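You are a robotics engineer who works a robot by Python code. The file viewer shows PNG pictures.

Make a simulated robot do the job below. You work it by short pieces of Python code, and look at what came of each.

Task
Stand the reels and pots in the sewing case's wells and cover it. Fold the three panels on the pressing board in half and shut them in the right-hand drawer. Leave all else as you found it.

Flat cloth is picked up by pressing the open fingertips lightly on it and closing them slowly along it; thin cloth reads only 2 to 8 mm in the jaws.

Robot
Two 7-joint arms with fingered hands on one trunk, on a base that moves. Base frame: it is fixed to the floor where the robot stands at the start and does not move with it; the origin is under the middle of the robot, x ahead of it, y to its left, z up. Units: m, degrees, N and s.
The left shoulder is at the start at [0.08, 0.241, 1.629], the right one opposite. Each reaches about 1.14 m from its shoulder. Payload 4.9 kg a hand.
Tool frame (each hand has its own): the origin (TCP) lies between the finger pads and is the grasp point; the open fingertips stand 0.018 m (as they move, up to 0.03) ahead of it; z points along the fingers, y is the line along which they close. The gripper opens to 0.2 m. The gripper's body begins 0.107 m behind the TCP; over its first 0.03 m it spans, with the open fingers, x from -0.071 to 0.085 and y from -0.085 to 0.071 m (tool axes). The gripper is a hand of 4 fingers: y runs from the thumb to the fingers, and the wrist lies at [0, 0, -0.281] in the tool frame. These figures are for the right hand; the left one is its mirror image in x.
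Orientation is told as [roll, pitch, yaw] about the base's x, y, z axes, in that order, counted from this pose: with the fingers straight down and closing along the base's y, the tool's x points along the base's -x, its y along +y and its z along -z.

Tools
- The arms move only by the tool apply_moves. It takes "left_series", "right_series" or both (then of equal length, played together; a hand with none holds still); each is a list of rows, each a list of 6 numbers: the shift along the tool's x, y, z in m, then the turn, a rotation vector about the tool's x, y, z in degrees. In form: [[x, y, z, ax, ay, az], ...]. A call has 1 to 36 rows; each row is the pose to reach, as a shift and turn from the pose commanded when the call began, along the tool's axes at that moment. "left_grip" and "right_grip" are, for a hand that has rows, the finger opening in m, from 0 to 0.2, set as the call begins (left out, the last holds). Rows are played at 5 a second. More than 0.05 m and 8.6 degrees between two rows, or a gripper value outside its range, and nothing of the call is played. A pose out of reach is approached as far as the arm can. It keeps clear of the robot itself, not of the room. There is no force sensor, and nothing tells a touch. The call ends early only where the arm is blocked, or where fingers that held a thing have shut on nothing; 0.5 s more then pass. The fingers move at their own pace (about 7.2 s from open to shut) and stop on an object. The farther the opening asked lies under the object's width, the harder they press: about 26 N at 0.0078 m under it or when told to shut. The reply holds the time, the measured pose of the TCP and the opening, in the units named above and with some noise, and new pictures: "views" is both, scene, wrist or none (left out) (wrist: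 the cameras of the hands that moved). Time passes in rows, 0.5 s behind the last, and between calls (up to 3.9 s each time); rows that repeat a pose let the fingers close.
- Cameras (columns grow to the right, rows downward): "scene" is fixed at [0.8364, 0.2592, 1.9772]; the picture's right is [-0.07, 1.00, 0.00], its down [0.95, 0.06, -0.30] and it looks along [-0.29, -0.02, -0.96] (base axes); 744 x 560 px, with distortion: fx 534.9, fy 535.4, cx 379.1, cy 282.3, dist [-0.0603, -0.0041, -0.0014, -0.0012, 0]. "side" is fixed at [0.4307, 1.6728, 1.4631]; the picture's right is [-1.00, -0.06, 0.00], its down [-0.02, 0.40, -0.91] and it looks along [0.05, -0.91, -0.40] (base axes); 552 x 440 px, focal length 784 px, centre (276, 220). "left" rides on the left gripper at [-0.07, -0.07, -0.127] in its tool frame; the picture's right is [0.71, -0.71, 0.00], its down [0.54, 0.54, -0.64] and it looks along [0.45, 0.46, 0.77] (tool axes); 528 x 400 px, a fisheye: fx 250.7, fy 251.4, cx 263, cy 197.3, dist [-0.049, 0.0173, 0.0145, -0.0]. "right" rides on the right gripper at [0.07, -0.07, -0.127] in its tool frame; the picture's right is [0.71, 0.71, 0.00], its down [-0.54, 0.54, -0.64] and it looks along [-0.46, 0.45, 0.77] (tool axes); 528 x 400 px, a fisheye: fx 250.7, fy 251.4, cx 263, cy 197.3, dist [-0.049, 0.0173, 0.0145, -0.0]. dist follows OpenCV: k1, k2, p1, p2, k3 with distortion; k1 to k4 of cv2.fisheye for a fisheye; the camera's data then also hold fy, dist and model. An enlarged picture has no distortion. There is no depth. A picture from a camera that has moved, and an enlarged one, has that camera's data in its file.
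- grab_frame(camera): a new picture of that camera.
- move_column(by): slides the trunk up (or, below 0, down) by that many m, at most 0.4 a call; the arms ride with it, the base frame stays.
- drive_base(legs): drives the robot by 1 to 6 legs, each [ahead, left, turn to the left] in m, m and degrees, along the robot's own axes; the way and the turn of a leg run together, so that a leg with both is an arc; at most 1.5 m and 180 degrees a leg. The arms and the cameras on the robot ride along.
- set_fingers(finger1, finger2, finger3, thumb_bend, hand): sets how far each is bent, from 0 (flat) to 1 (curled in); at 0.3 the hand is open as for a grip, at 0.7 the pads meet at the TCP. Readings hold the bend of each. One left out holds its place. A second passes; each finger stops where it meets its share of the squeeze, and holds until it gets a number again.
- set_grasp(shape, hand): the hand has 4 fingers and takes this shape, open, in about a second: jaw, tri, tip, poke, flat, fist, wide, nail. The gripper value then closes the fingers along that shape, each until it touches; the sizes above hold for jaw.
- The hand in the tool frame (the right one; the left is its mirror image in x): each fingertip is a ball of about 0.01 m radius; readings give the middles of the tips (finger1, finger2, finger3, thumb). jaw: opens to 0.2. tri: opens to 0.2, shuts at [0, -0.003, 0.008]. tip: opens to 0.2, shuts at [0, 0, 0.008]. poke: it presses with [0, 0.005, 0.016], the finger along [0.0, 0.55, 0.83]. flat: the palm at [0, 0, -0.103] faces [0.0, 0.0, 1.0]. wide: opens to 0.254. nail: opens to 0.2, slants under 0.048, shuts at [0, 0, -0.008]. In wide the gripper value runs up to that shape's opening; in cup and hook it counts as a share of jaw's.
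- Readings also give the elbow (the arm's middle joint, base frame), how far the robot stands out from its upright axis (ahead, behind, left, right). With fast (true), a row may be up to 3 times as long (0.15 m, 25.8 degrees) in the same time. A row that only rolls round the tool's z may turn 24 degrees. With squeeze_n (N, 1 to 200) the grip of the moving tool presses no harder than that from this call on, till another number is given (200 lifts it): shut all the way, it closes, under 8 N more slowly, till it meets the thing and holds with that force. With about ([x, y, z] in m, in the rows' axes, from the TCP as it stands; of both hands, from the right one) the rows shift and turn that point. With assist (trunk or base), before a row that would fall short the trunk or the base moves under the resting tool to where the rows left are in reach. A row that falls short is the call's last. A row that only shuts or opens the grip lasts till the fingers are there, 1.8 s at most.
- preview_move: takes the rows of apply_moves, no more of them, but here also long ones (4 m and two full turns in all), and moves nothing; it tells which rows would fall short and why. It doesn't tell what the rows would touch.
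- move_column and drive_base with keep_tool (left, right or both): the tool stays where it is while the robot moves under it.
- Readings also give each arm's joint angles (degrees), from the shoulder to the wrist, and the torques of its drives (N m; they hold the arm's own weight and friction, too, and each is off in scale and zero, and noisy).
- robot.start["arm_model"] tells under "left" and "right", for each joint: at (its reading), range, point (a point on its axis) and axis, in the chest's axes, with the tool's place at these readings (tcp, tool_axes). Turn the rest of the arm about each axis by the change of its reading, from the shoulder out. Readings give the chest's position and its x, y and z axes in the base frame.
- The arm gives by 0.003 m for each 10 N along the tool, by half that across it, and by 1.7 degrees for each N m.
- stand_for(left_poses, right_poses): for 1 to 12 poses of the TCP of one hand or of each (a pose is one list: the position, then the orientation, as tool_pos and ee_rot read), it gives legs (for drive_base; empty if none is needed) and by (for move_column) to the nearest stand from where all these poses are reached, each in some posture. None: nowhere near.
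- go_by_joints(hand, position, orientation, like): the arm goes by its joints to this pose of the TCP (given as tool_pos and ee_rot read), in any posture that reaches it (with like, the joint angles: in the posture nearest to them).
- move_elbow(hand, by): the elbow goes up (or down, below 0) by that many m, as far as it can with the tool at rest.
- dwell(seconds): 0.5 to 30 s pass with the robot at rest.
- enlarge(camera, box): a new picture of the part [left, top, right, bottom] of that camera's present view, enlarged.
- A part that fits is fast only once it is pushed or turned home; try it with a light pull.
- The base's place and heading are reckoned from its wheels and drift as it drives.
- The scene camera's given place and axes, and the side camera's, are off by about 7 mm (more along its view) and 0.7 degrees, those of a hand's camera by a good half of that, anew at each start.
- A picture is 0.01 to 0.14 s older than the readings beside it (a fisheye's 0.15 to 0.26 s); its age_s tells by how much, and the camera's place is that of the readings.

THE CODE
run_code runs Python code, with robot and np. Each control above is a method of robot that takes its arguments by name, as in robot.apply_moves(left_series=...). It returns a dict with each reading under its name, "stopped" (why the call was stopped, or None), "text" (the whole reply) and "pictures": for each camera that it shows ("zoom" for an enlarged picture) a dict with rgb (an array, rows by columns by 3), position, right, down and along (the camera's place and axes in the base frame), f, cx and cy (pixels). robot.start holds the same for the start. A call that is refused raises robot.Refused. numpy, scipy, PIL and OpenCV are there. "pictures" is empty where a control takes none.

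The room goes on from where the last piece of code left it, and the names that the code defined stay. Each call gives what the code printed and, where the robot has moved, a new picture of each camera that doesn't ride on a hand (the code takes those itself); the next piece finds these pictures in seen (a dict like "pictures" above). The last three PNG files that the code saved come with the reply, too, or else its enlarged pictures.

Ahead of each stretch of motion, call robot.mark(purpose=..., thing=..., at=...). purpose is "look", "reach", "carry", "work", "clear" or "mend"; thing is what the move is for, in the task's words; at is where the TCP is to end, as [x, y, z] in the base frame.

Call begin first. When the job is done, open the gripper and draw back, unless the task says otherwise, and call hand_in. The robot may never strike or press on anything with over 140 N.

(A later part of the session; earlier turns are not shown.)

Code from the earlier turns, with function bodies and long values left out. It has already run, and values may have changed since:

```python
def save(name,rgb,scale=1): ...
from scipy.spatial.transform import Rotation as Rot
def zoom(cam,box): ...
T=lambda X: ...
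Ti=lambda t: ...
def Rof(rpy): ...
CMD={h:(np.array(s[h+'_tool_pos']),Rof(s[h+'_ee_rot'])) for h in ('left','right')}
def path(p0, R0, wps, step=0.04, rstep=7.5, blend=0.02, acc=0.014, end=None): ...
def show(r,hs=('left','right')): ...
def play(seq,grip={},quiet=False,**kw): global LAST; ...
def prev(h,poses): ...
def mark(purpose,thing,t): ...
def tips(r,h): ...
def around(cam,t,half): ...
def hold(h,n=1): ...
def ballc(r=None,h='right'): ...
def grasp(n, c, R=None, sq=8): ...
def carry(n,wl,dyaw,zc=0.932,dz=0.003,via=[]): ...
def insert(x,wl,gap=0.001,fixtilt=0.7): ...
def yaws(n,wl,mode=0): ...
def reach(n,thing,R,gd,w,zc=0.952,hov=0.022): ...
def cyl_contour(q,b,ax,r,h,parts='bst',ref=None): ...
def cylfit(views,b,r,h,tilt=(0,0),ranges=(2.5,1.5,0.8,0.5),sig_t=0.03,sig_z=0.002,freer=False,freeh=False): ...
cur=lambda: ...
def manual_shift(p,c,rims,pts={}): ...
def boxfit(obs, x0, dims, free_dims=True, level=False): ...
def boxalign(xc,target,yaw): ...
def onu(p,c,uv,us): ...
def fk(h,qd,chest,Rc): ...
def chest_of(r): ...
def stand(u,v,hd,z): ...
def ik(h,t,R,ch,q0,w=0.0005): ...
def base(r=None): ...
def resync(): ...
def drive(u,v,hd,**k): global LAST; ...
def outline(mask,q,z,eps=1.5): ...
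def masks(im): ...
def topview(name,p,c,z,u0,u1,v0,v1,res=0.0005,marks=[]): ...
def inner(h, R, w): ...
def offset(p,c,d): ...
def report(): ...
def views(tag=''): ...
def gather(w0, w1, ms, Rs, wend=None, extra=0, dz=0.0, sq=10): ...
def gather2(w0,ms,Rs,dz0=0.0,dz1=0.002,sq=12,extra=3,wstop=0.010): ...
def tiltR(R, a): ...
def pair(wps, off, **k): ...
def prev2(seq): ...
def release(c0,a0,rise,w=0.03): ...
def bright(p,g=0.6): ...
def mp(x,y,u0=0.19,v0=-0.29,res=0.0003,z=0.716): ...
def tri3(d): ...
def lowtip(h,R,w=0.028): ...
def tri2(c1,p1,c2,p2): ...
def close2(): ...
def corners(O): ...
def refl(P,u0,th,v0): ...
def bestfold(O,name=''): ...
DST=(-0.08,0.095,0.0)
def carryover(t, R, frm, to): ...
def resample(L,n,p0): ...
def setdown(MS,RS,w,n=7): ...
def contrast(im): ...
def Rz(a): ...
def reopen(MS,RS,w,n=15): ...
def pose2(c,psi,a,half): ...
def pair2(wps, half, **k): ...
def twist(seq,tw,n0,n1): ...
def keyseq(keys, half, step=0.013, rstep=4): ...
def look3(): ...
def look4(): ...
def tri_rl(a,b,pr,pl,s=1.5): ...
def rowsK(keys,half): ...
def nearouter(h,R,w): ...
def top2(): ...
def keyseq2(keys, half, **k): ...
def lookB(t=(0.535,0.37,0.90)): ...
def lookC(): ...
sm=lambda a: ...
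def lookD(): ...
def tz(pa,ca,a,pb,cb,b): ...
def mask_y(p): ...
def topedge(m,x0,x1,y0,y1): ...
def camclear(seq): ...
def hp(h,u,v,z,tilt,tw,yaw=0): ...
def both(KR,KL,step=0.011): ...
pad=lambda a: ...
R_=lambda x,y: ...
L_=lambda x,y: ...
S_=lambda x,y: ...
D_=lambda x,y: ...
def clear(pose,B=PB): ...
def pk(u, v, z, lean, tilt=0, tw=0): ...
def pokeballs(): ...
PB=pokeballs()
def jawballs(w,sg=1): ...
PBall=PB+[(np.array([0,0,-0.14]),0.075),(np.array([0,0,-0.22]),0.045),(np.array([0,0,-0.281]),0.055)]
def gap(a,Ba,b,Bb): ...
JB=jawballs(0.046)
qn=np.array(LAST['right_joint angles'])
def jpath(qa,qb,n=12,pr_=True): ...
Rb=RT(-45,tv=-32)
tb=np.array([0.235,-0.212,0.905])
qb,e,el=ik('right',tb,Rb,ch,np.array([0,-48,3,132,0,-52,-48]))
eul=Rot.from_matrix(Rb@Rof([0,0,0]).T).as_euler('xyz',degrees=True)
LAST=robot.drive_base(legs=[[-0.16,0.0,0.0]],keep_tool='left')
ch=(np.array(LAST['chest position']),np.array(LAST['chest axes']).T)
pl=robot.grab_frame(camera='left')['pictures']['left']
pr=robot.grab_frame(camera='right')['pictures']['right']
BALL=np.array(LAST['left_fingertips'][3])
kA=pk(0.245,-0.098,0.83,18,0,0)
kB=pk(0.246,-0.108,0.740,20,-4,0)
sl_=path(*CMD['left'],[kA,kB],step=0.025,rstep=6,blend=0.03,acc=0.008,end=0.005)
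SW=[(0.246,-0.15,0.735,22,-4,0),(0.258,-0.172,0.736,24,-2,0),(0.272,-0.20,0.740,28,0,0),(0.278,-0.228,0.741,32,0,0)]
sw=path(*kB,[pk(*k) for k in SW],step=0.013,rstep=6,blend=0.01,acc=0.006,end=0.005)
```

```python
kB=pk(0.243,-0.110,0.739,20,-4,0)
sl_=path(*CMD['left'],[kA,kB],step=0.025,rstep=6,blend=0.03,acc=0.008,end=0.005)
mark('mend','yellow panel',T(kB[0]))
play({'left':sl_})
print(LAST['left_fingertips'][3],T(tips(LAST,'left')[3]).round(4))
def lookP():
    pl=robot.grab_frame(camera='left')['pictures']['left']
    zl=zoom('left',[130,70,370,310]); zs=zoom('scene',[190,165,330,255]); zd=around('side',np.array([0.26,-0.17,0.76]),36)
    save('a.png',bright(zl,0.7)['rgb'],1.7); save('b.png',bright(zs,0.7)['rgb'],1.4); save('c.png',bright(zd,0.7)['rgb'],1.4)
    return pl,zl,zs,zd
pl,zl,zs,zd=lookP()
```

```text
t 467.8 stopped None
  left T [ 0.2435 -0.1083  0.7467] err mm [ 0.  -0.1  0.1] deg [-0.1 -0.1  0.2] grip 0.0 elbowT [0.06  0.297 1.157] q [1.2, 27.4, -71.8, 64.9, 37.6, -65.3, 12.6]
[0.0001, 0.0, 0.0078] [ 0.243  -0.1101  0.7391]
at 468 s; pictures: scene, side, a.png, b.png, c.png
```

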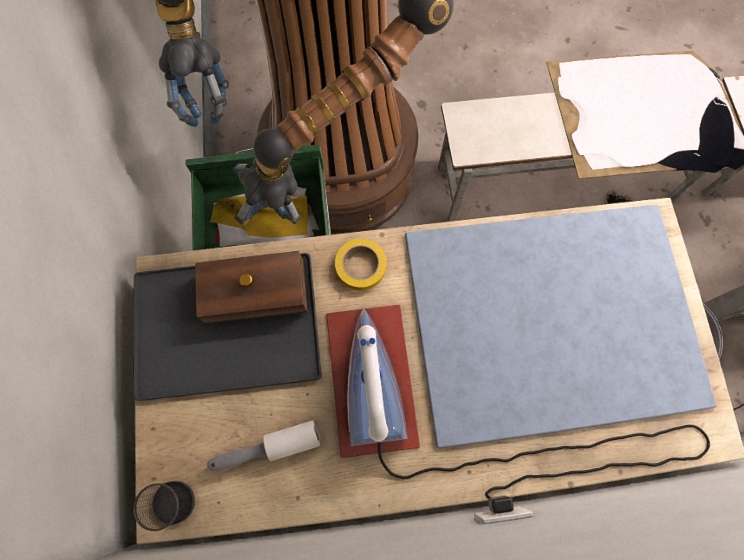

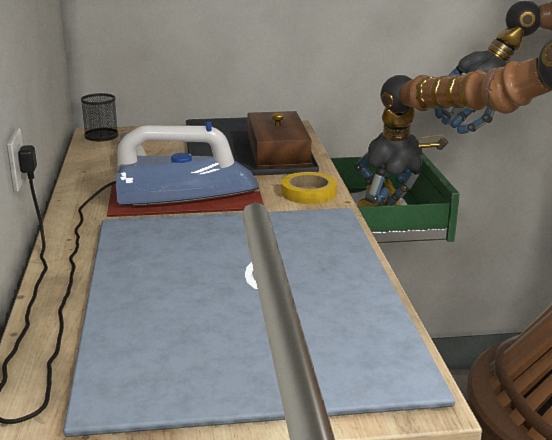

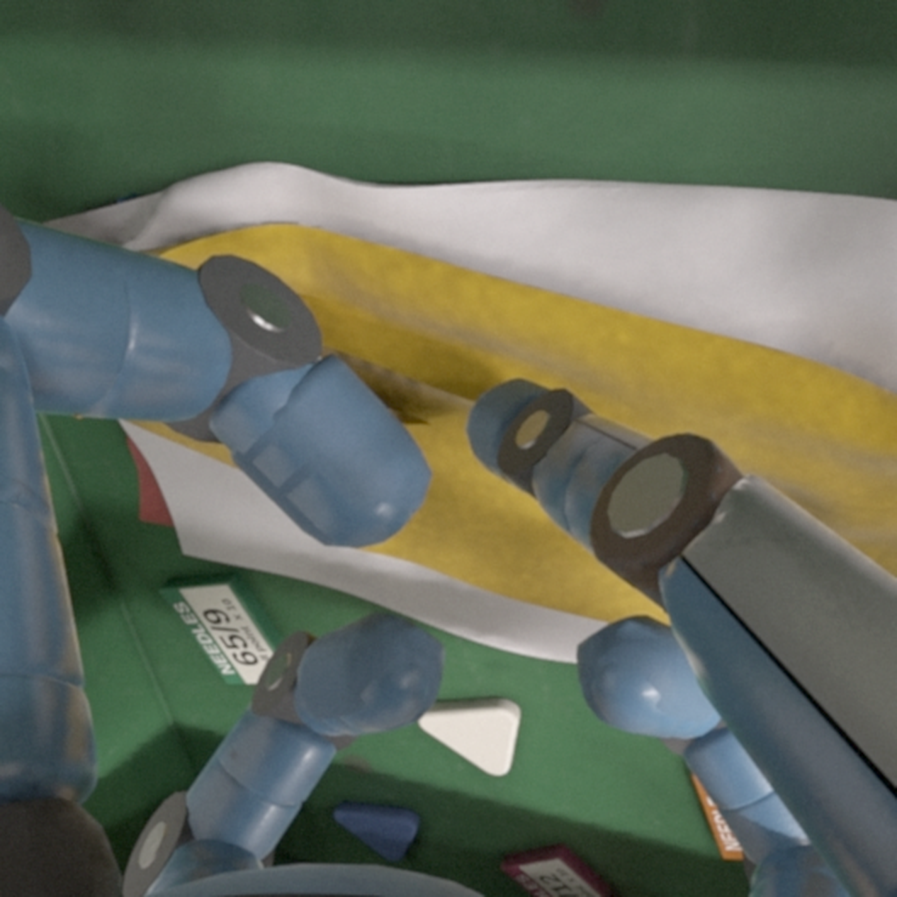

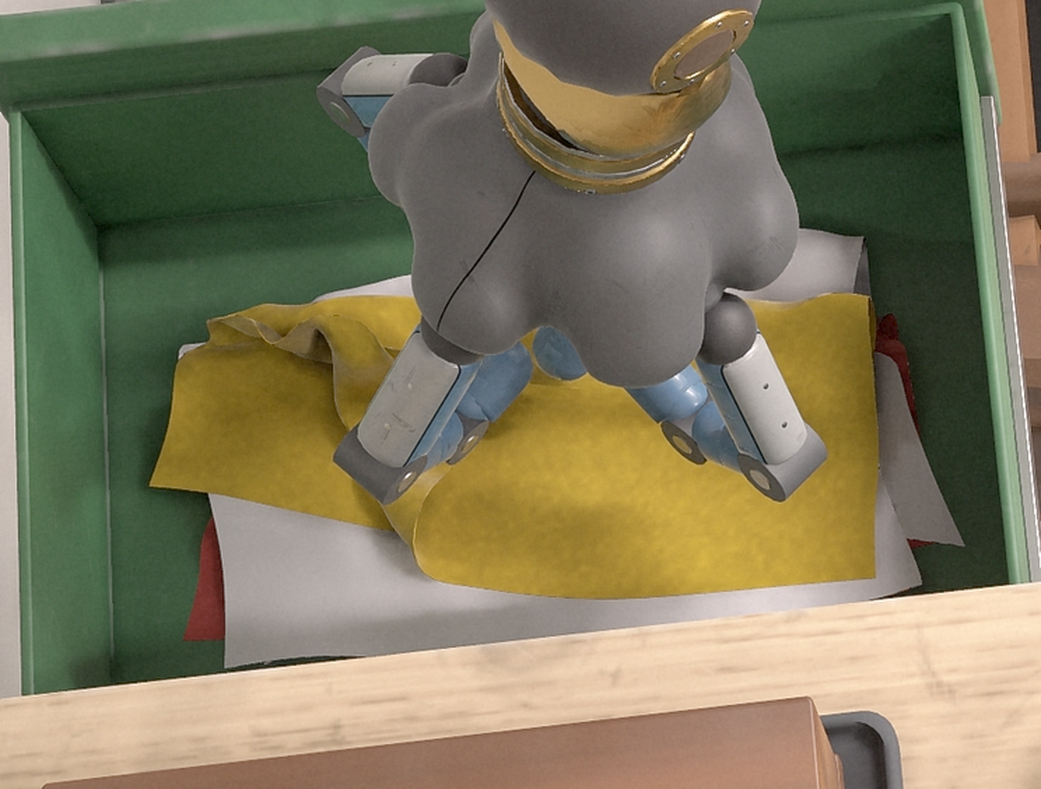

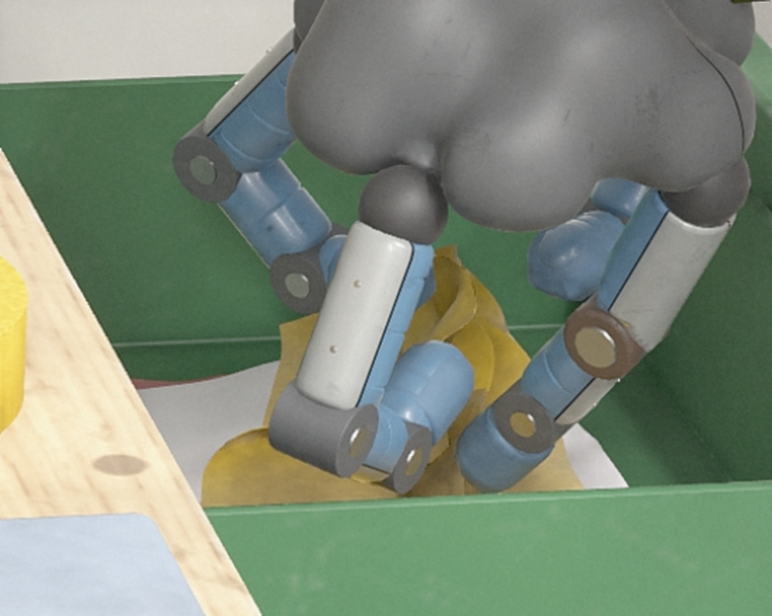

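```python
SW=[(0.240,-0.132,0.736,21,-7,0),(0.242,-0.155,0.735,22,-6,0),(0.262,-0.180,0.737,25,-2,0)]
sw=path(*CMD['left'],[pk(*k) for k in SW],step=0.013,rstep=6,blend=0.008,acc=0.006,end=0.006)
print([clear(p,PB)['front'] for p in sw])
mark('mend','yellow panel',[0.278,-0.225,0.748])
play({'left':sw})
print(LAST['left_fingertips'][3],T(tips(LAST,'left')[3]).round(4))
pl,zl,zs,zd=lookP()
```

```text
[0.009, 0.009, 0.01, 0.01, 0.013, 0.02, 0.024, 0.026]
t 469.7 stopped None
  left T [ 0.2624 -0.1779  0.7444] err mm [ 0.2 -0.4  0. ] deg [ 0.2 -0.2 -0. ] grip 0.0 elbowT [0.082 0.243 1.179] q [-11.7, 32.2, -66.1, 53.7, 43.1, -55.3, 12.4]
[0.0001, 0.0, 0.0078] [ 0.2622 -0.1804  0.737 ]
at 470 s; pictures: scene, side, a.png, b.png, c.png
```

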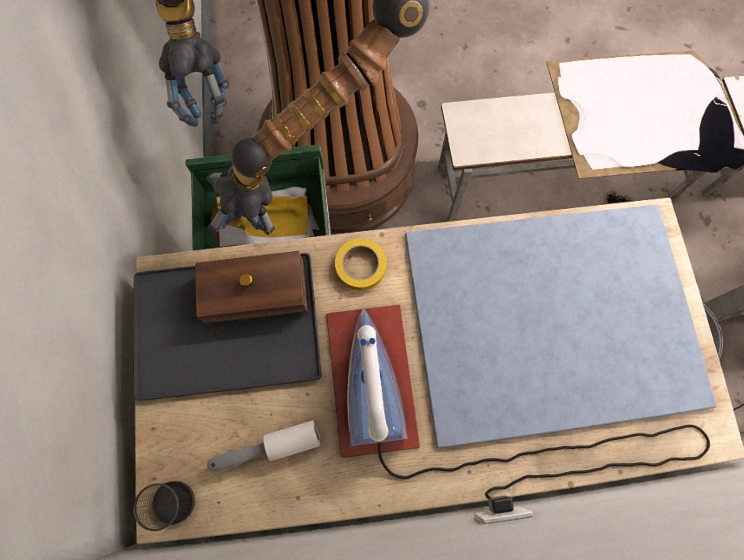

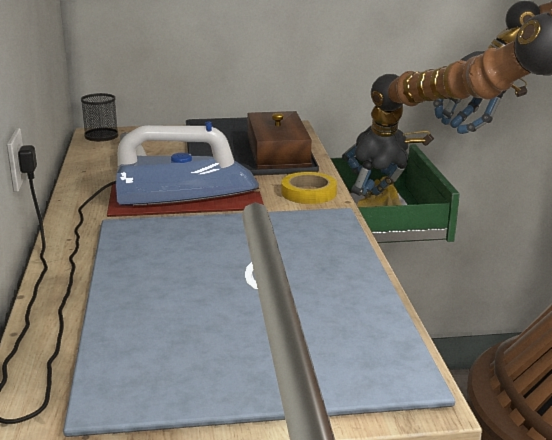

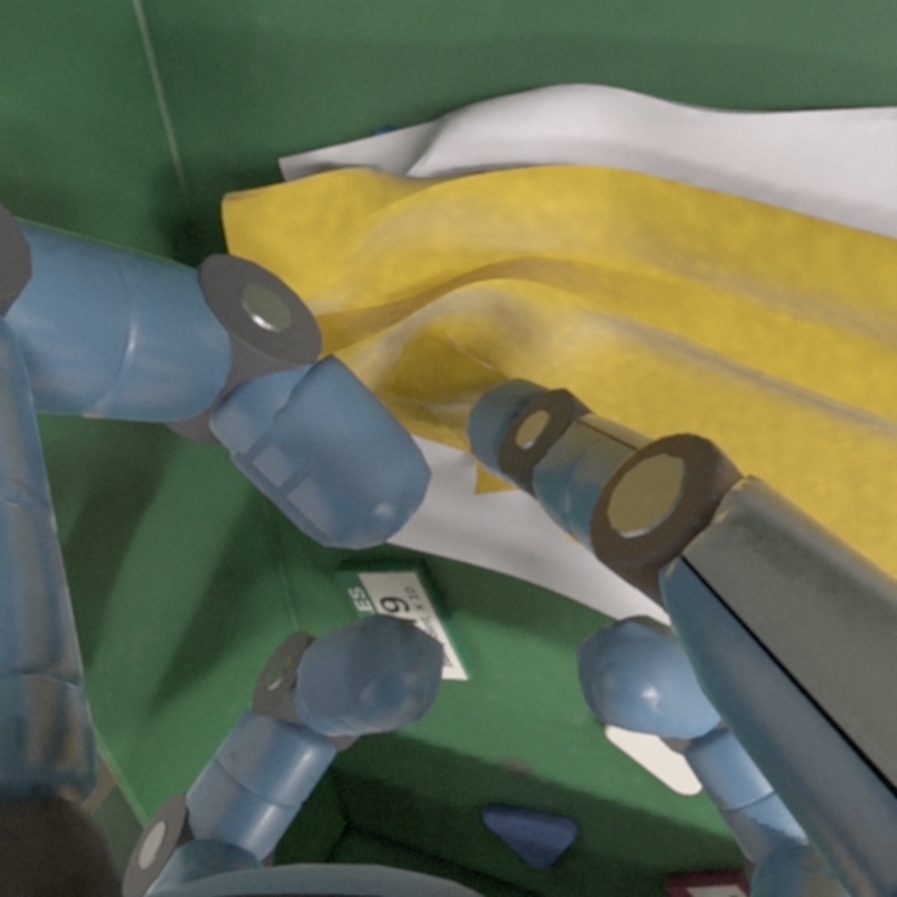

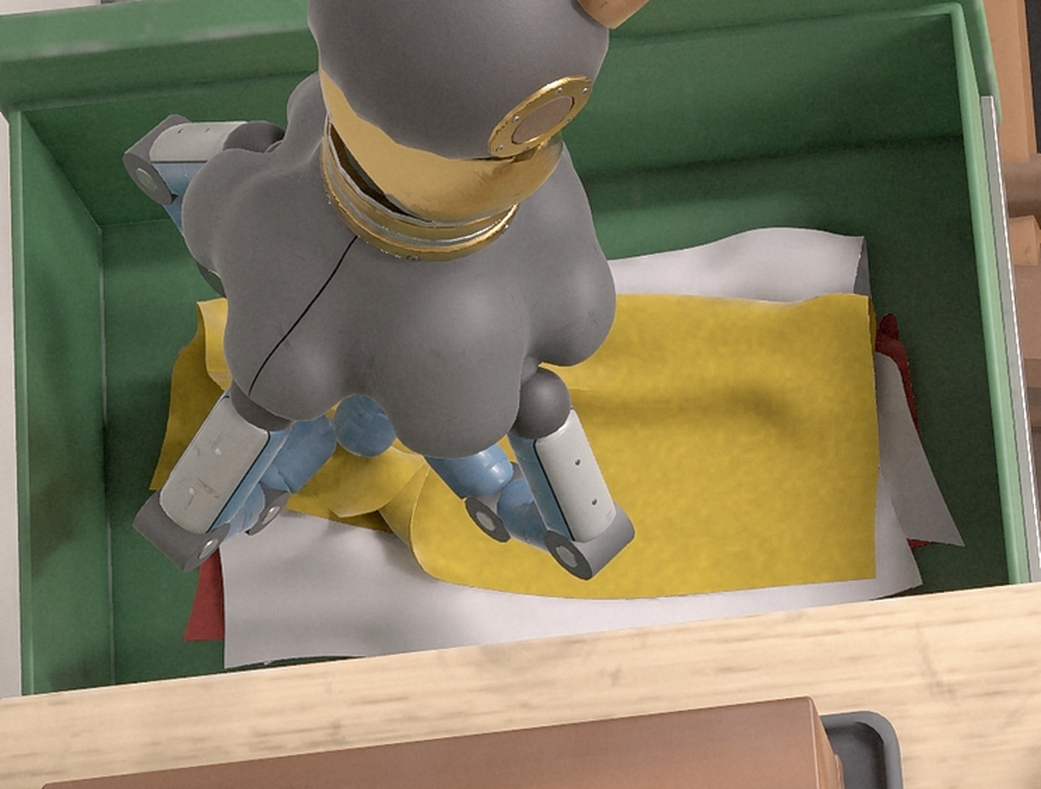

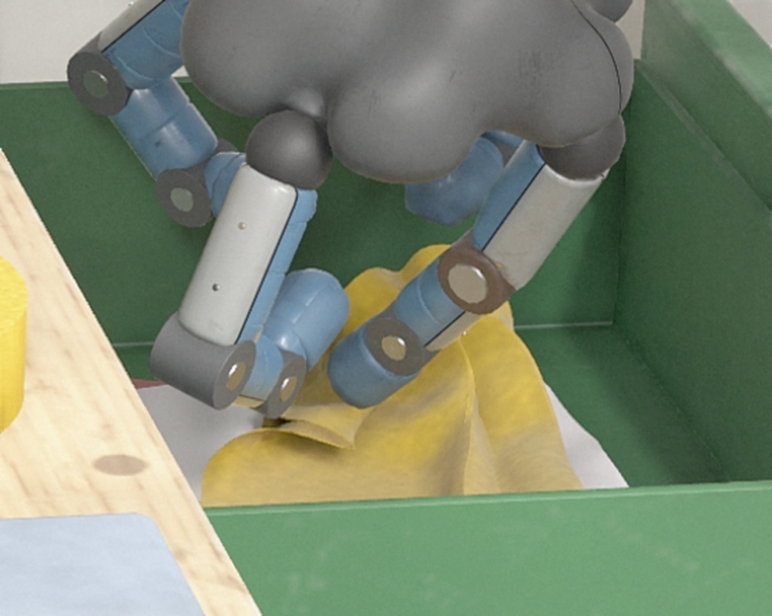

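```python
zs=zoom('scene',[212,200,262,240]); zl=zoom('left',[205,140,305,240]); zd=around('side',np.array([0.275,-0.18,0.735]),20)
save('a.png',bright(zs,0.7)['rgb'],1.5); save('b.png',bright(zl,0.7)['rgb'],1.6); save('c.png',bright(zd,0.7)['rgb'],1.6)
print(zs['rgb'].shape,zl['rgb'].shape,zd['rgb'].shape)
```

```text
(564, 744, 3) (528, 528, 3) (440, 552, 3)
at 470 s; pictures: a.png, b.png, c.png
```

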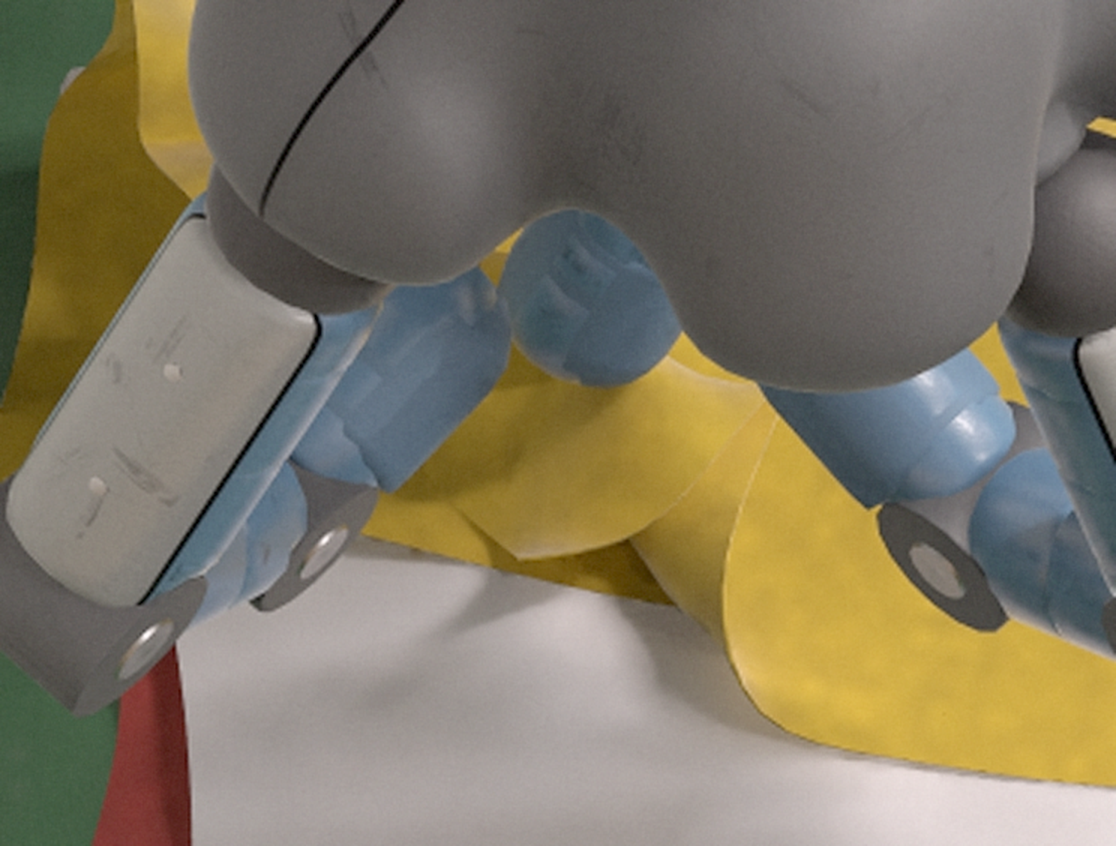

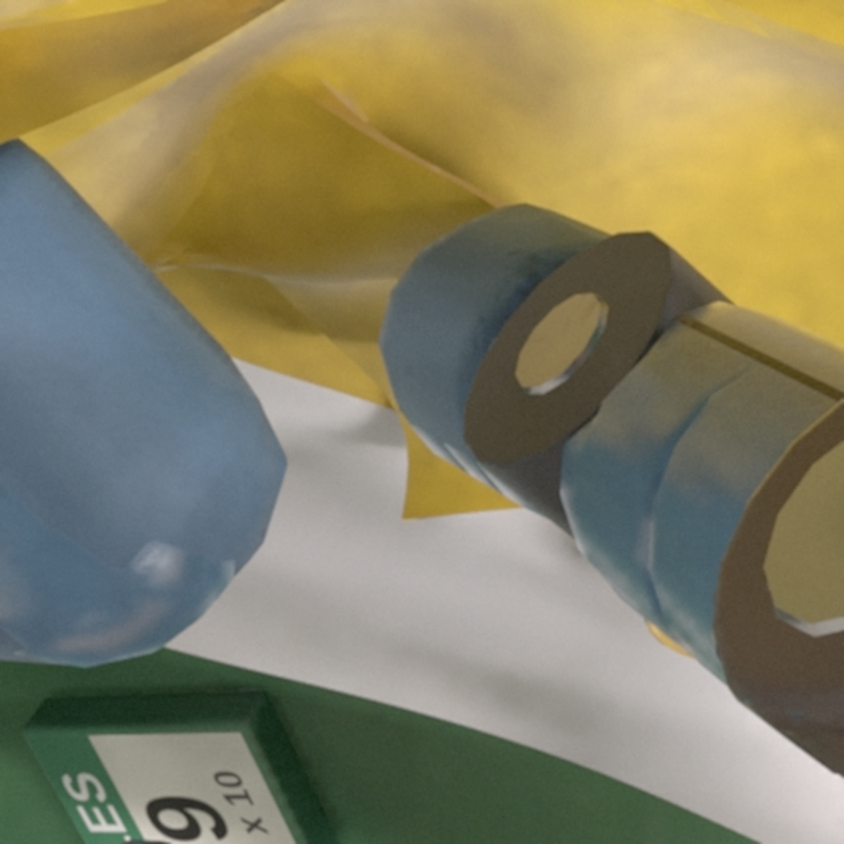

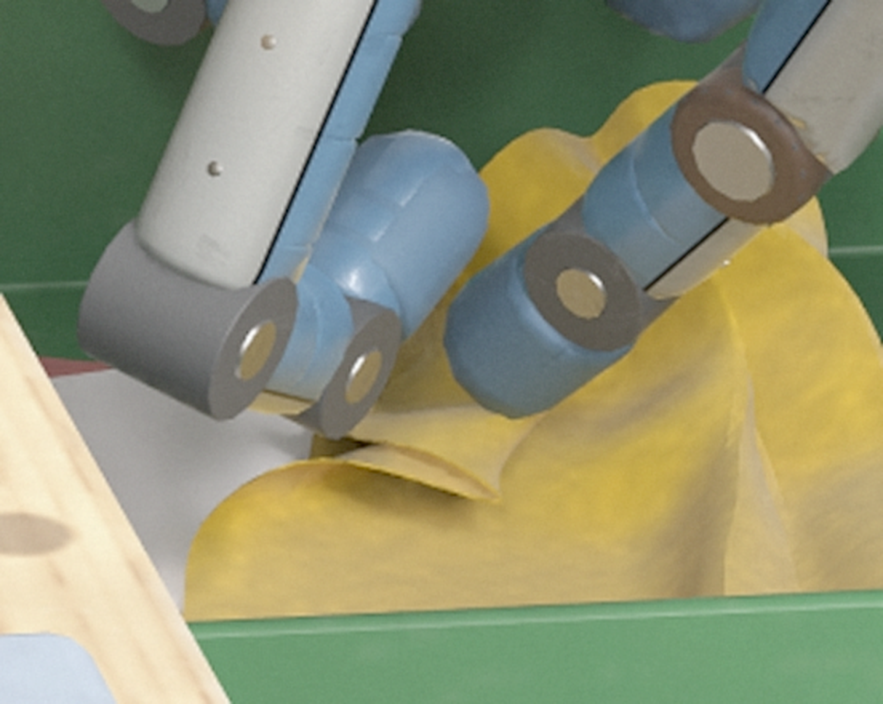

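```python
SW=[(0.265,-0.190,0.7325,26,-1,0),(0.268,-0.231,0.7325,33,0,0)]
sw=path(*CMD['left'],[pk(*k) for k in SW],step=0.012,rstep=6,blend=0.005,acc=0.006,end=0.005)
print([clear(p,PB) for p in sw][-1],prev('left',sw))
play({'left':sw})
print(LAST['left_fingertips'][3],T(tips(LAST,'left')[3]).round(4))
pl,zl,zs,zd=lookP()
```

```text
{'front': 0.022, 'right': 0.007, 'left': 0.168, 'table': 0.053, 'handle': 0.077, 'low': 0.732} every row is in reach
left fingertips at the last pose, as now bent (base frame): [[0.283, -0.183, 0.785], [0.33, -0.174, 0.785], [0.322, -0.132, 0.763], [0.306, -0.178, 0.733]]
t 471.4 stopped None
  left T [ 0.2688 -0.2281  0.74  ] err mm [ 0.9 -0.5  0.5] deg [-0.3 -0.1 -0.2] grip 0.0 elbowT [0.079 0.216 1.185] q [-18.0, 33.1, -61.8, 46.4, 49.2, -43.7, 7.0]
[0.0001, 0.0, 0.0078] [ 0.2689 -0.2316  0.733 ]
at 471 s; pictures: scene, side, a.png, b.png, c.png
```

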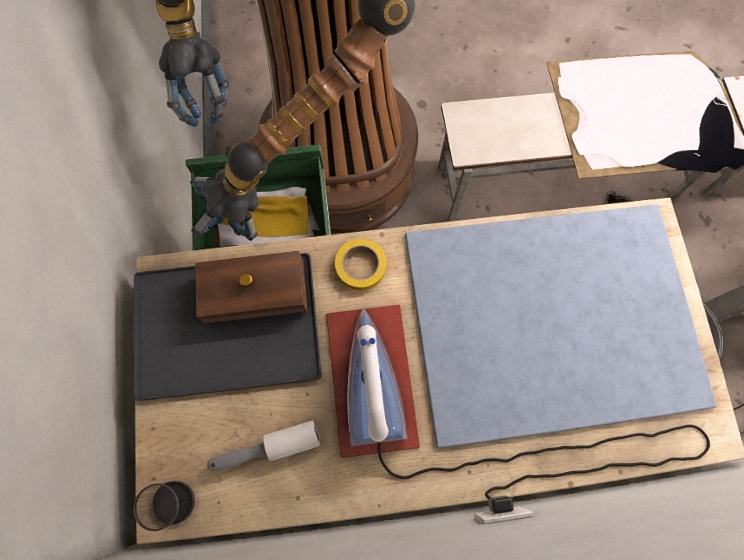

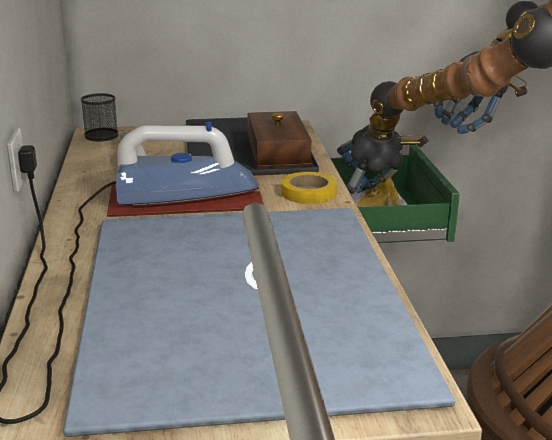

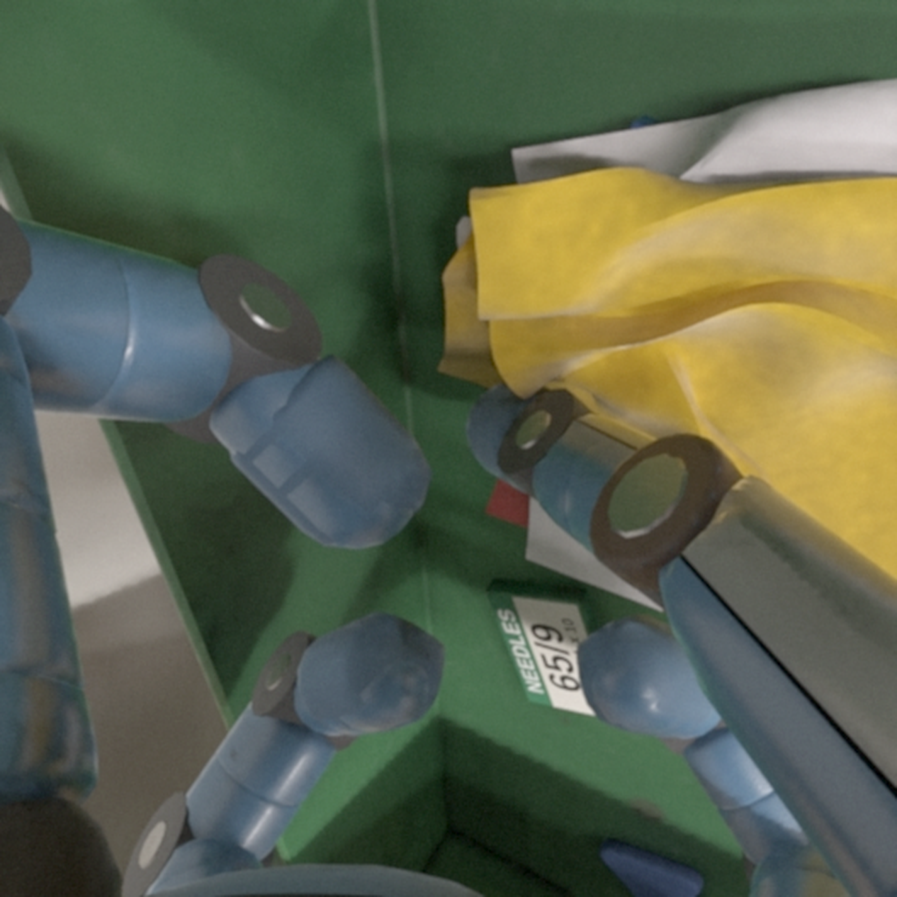

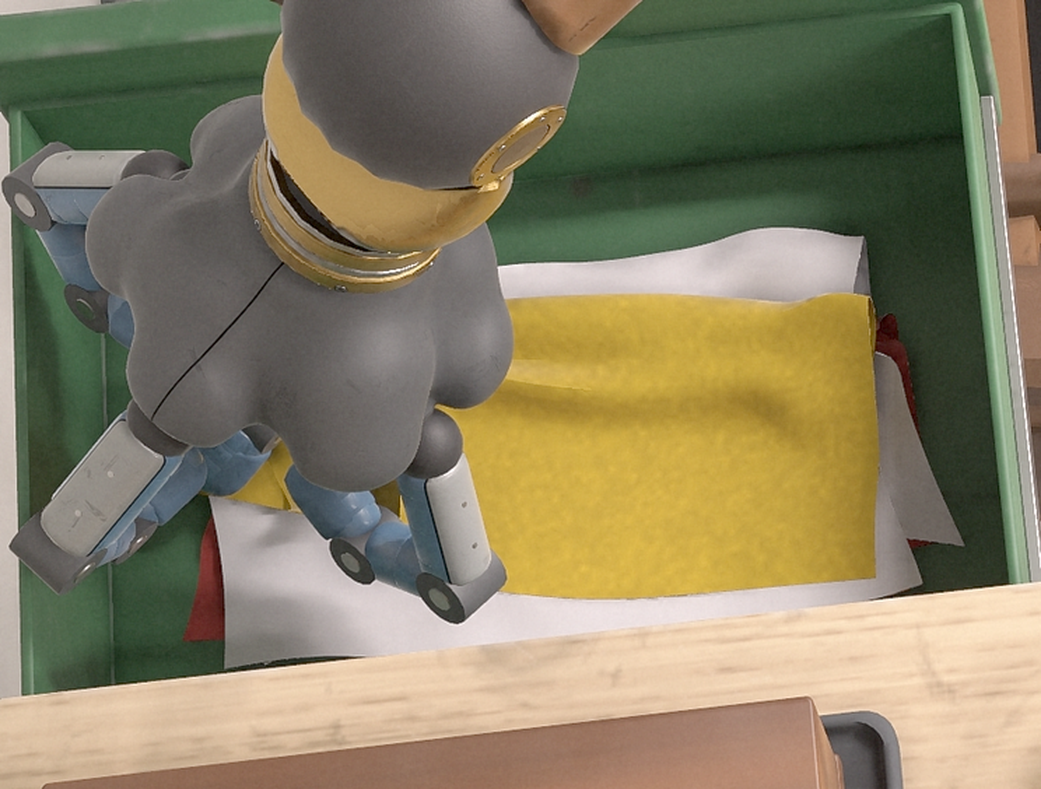

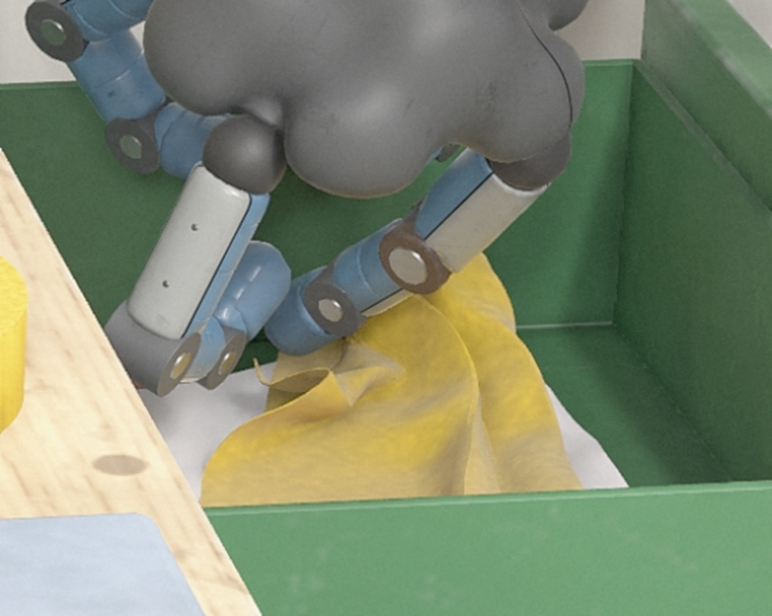

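```python
SW=[(0.272,-0.233,0.765,32,0,0),(0.285,-0.19,0.795,26,0,0)]
sw=path(*CMD['left'],[pk(*k) for k in SW],step=0.018,rstep=6,blend=0.012,acc=0.008,end=0.007)
print([min(clear(p,PB)[k] for k in ('front','right','table')) for p in sw])
mark('mend','yellow panel',[0.285,-0.19,0.80])
play({'left':sw})
pl,zl,zs,zd=lookP()
zl=zoom('left',[170,70,330,230]); zd=around('side',np.array([0.27,-0.19,0.735]),24)
save('a.png',bright(zl,0.7)['rgb'],1.7); save('c.png',bright(zd,0.7)['rgb'],1.6)
```

```text
[0.006, 0.008, 0.015, 0.025, 0.039, 0.039, 0.036, 0.036]
t 473.5 stopped None
  left T [ 0.2852 -0.1878  0.8021] err mm [ 0.3 -0.4 -0.3] deg [0.1 0.2 0.2] grip 0.0 elbowT [0.093 0.259 1.183] q [-7.8, 33.2, -66.6, 62.4, 40.6, -60.9, 16.2]
at 473 s; pictures: scene, side, b.png, a.png, c.png
```

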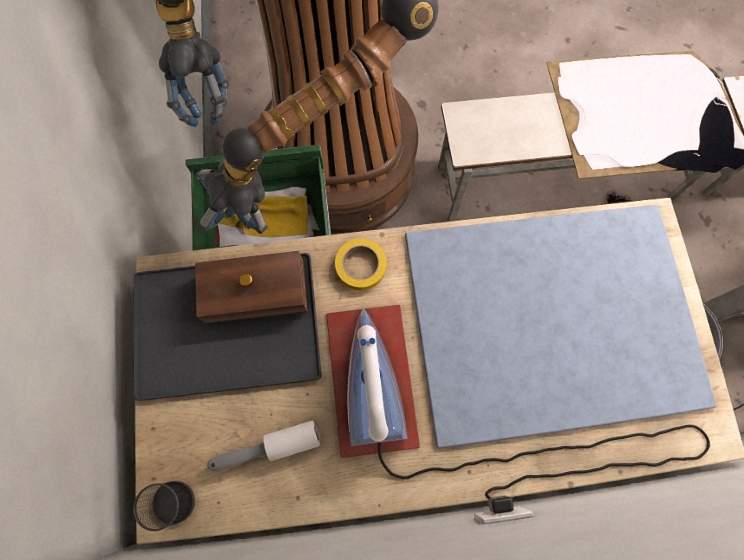

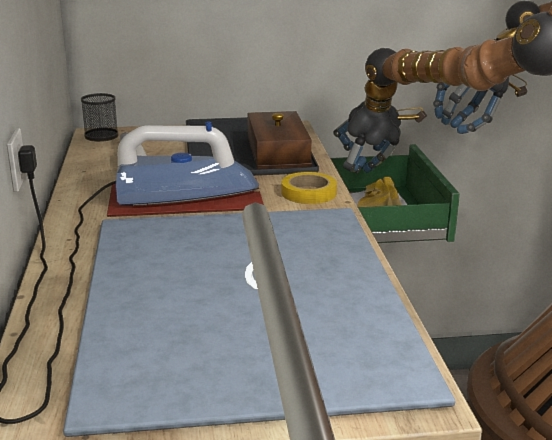

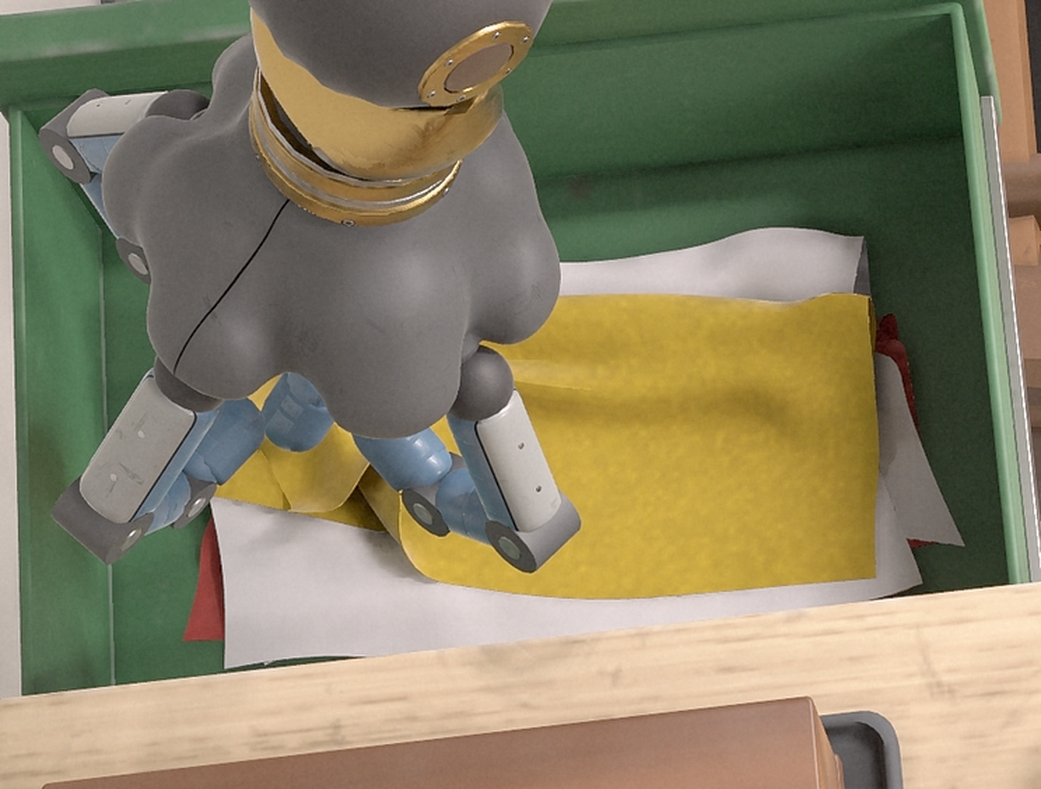

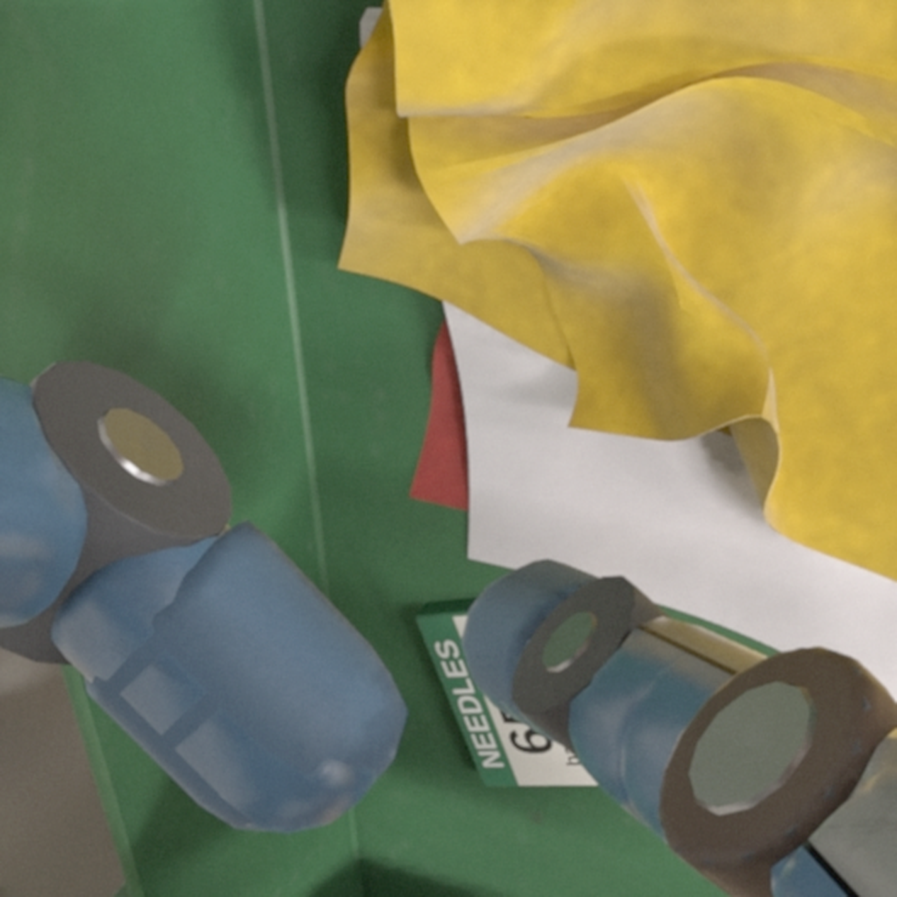

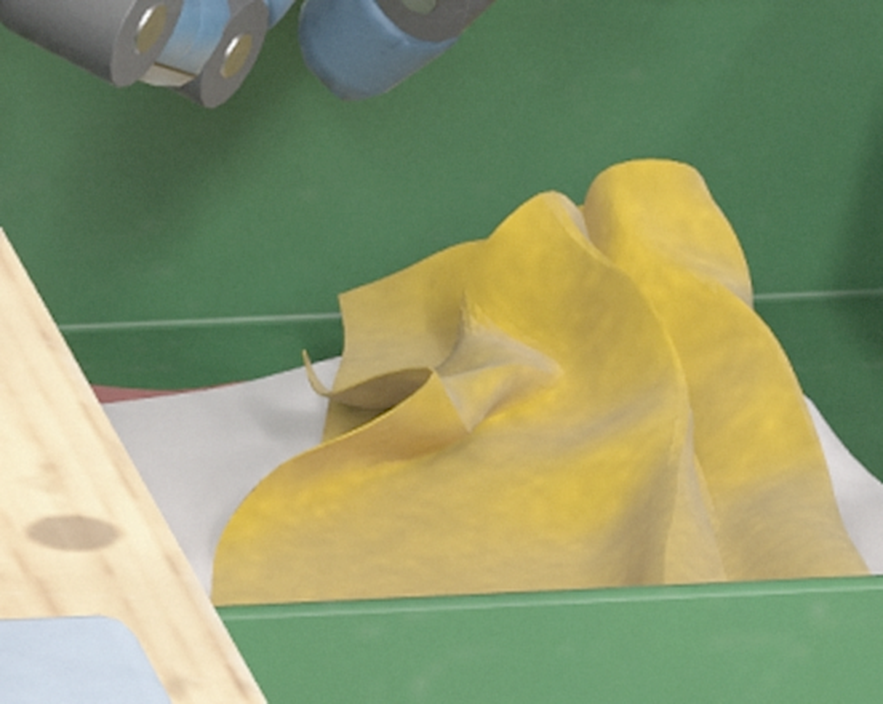

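```python
A_=lambda x,y:(x/1.7,y/1.7); D_=lambda x,y:(x/1.6,y/1.6); S_=lambda x,y:(x/1.4,y/1.4)
print('FR',tz(zl,'left',A_(570,427),zd,'side',D_(304,351)),tz(zl,'left',A_(570,427),zs,'scene',S_(291,510)))
print('NR',tz(zl,'left',A_(338,268),zd,'side',D_(340,295)))
print('pleat top',tz(zl,'left',A_(766,418),zd,'side',D_(433,369)))
print('edge dip',tz(zl,'left',A_(680,441),zd,'side',D_(335,394)),tz(zl,'left',A_(680,441),zs,'scene',S_(338,511)))
print('hinge',tz(zl,'left',A_(768,520),zs,'scene',S_(410,555)))
print('hump2',tz(zl,'left',A_(460,243),zd,'side',D_(550,192)))
print('hump1',tz(zl,'left',A_(400,115),zd,'side',D_(610,165)))
print('valley',tz(zl,'left',A_(535,255),zd,'side',D_(468,310)))
print('white FR',tz(zl,'left',A_(468,557),zs,'scene',S_(226,667)))
```

```text
FR (array([ 0.2874, -0.2098,  0.7286]), np.float64(2.6)) (array([ 0.2866, -0.2088,  0.7249]), np.float64(0.6))
NR (array([ 0.2689, -0.2601,  0.7181]), np.float64(2.7))
pleat top (array([ 0.2743, -0.1734,  0.7396]), np.float64(2.5))
edge dip (array([ 0.2865, -0.1893,  0.7289]), np.float64(2.8)) (array([ 0.2876, -0.1912,  0.7215]), np.float64(1.7))
hinge (array([ 0.3039, -0.1714,  0.7146]), np.float64(0.8))
hump2 (array([ 0.246 , -0.2185,  0.7539]), np.float64(0.2))
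hump1 (array([ 0.2313, -0.2284,  0.7535]), np.float64(2.0))
valley (array([ 0.2569, -0.216 ,  0.7321]), np.float64(3.2))
white FR (array([ 0.3333, -0.2384,  0.7044]), np.float64(0.5))
at 473 s; pictures: none, as the robot has not moved
```

```python
SW=[(0.287,-0.140,0.760,22,0,0),(0.286,-0.143,0.7265,22,0,0),(0.283,-0.19,0.7255,27,0,0),(0.281,-0.224,0.7255,33,0,0)]
s1=path(*CMD['left'],[pk(*k) for k in SW],step=0.014,rstep=6,blend=0.008,acc=0.008,end=0.005)
for p in s1: print(T(p[0]+p[1]@BALL).round(3),{k:v for k,v in clear(p,PB).items() if k in('right','table','low')})
print(prev('left',s1))
mark('mend','yellow panel',T(s1[-1][0]))
play({'left':s1})
print(LAST['left_fingertips'][3],T(tips(LAST,'left')[3]).round(4))
pl,zl,zs,zd=lookP()
```

```text
[ 0.285 -0.187  0.793] {'right': 0.064, 'table': 0.036, 'low': 0.799}
[ 0.286 -0.177  0.786] {'right': 0.067, 'table': 0.035, 'low': 0.793}
[ 0.286 -0.166  0.778] {'right': 0.073, 'table': 0.035, 'low': 0.786}
[ 0.286 -0.154  0.77 ] {'right': 0.079, 'table': 0.034, 'low': 0.779}
[ 0.287 -0.144  0.762] {'right': 0.084, 'table': 0.034, 'low': 0.772}
[ 0.287 -0.141  0.751] {'right': 0.082, 'table': 0.034, 'low': 0.76}
[ 0.286 -0.142  0.737] {'right': 0.076, 'table': 0.035, 'low': 0.747}
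[ 0.286 -0.147  0.727] {'right': 0.07, 'table': 0.038, 'low': 0.737}
[ 0.285 -0.16   0.726] {'right': 0.059, 'table': 0.039, 'low': 0.734}
[ 0.284 -0.173  0.726] {'right': 0.048, 'table': 0.039, 'low': 0.733}
[ 0.283 -0.187  0.726] {'right': 0.037, 'table': 0.04, 'low': 0.731}
[ 0.282 -0.201  0.725] {'right': 0.028, 'table': 0.04, 'low': 0.729}
[ 0.282 -0.214  0.725] {'right': 0.019, 'table': 0.041, 'low': 0.727}
[ 0.281 -0.221  0.725] {'right': 0.014, 'table': 0.041, 'low': 0.726}
[ 0.281 -0.224  0.726] {'right': 0.011, 'table': 0.041, 'low': 0.725}
every row is in reach
left fingertips at the last pose, as now bent (base frame): [[0.294, -0.174, 0.777], [0.341, -0.165, 0.778], [0.334, -0.123, 0.756], [0.318, -0.169, 0.726]]
t 476.8 stopped None
  left T [ 0.2816 -0.2209  0.7322] err mm [ 0.7 -0.4 -0.3] deg [ 0.1  0.2 -0.1] grip 0.0 elbowT [0.085 0.209 1.191] q [-19.2, 34.4, -60.9, 42.3, 52.6, -42.6, 3.6]
[0.0001, 0.0, 0.0078] [ 0.2817 -0.2244  0.7252]
at 477 s; pictures: scene, side, a.png, b.png, c.png
```

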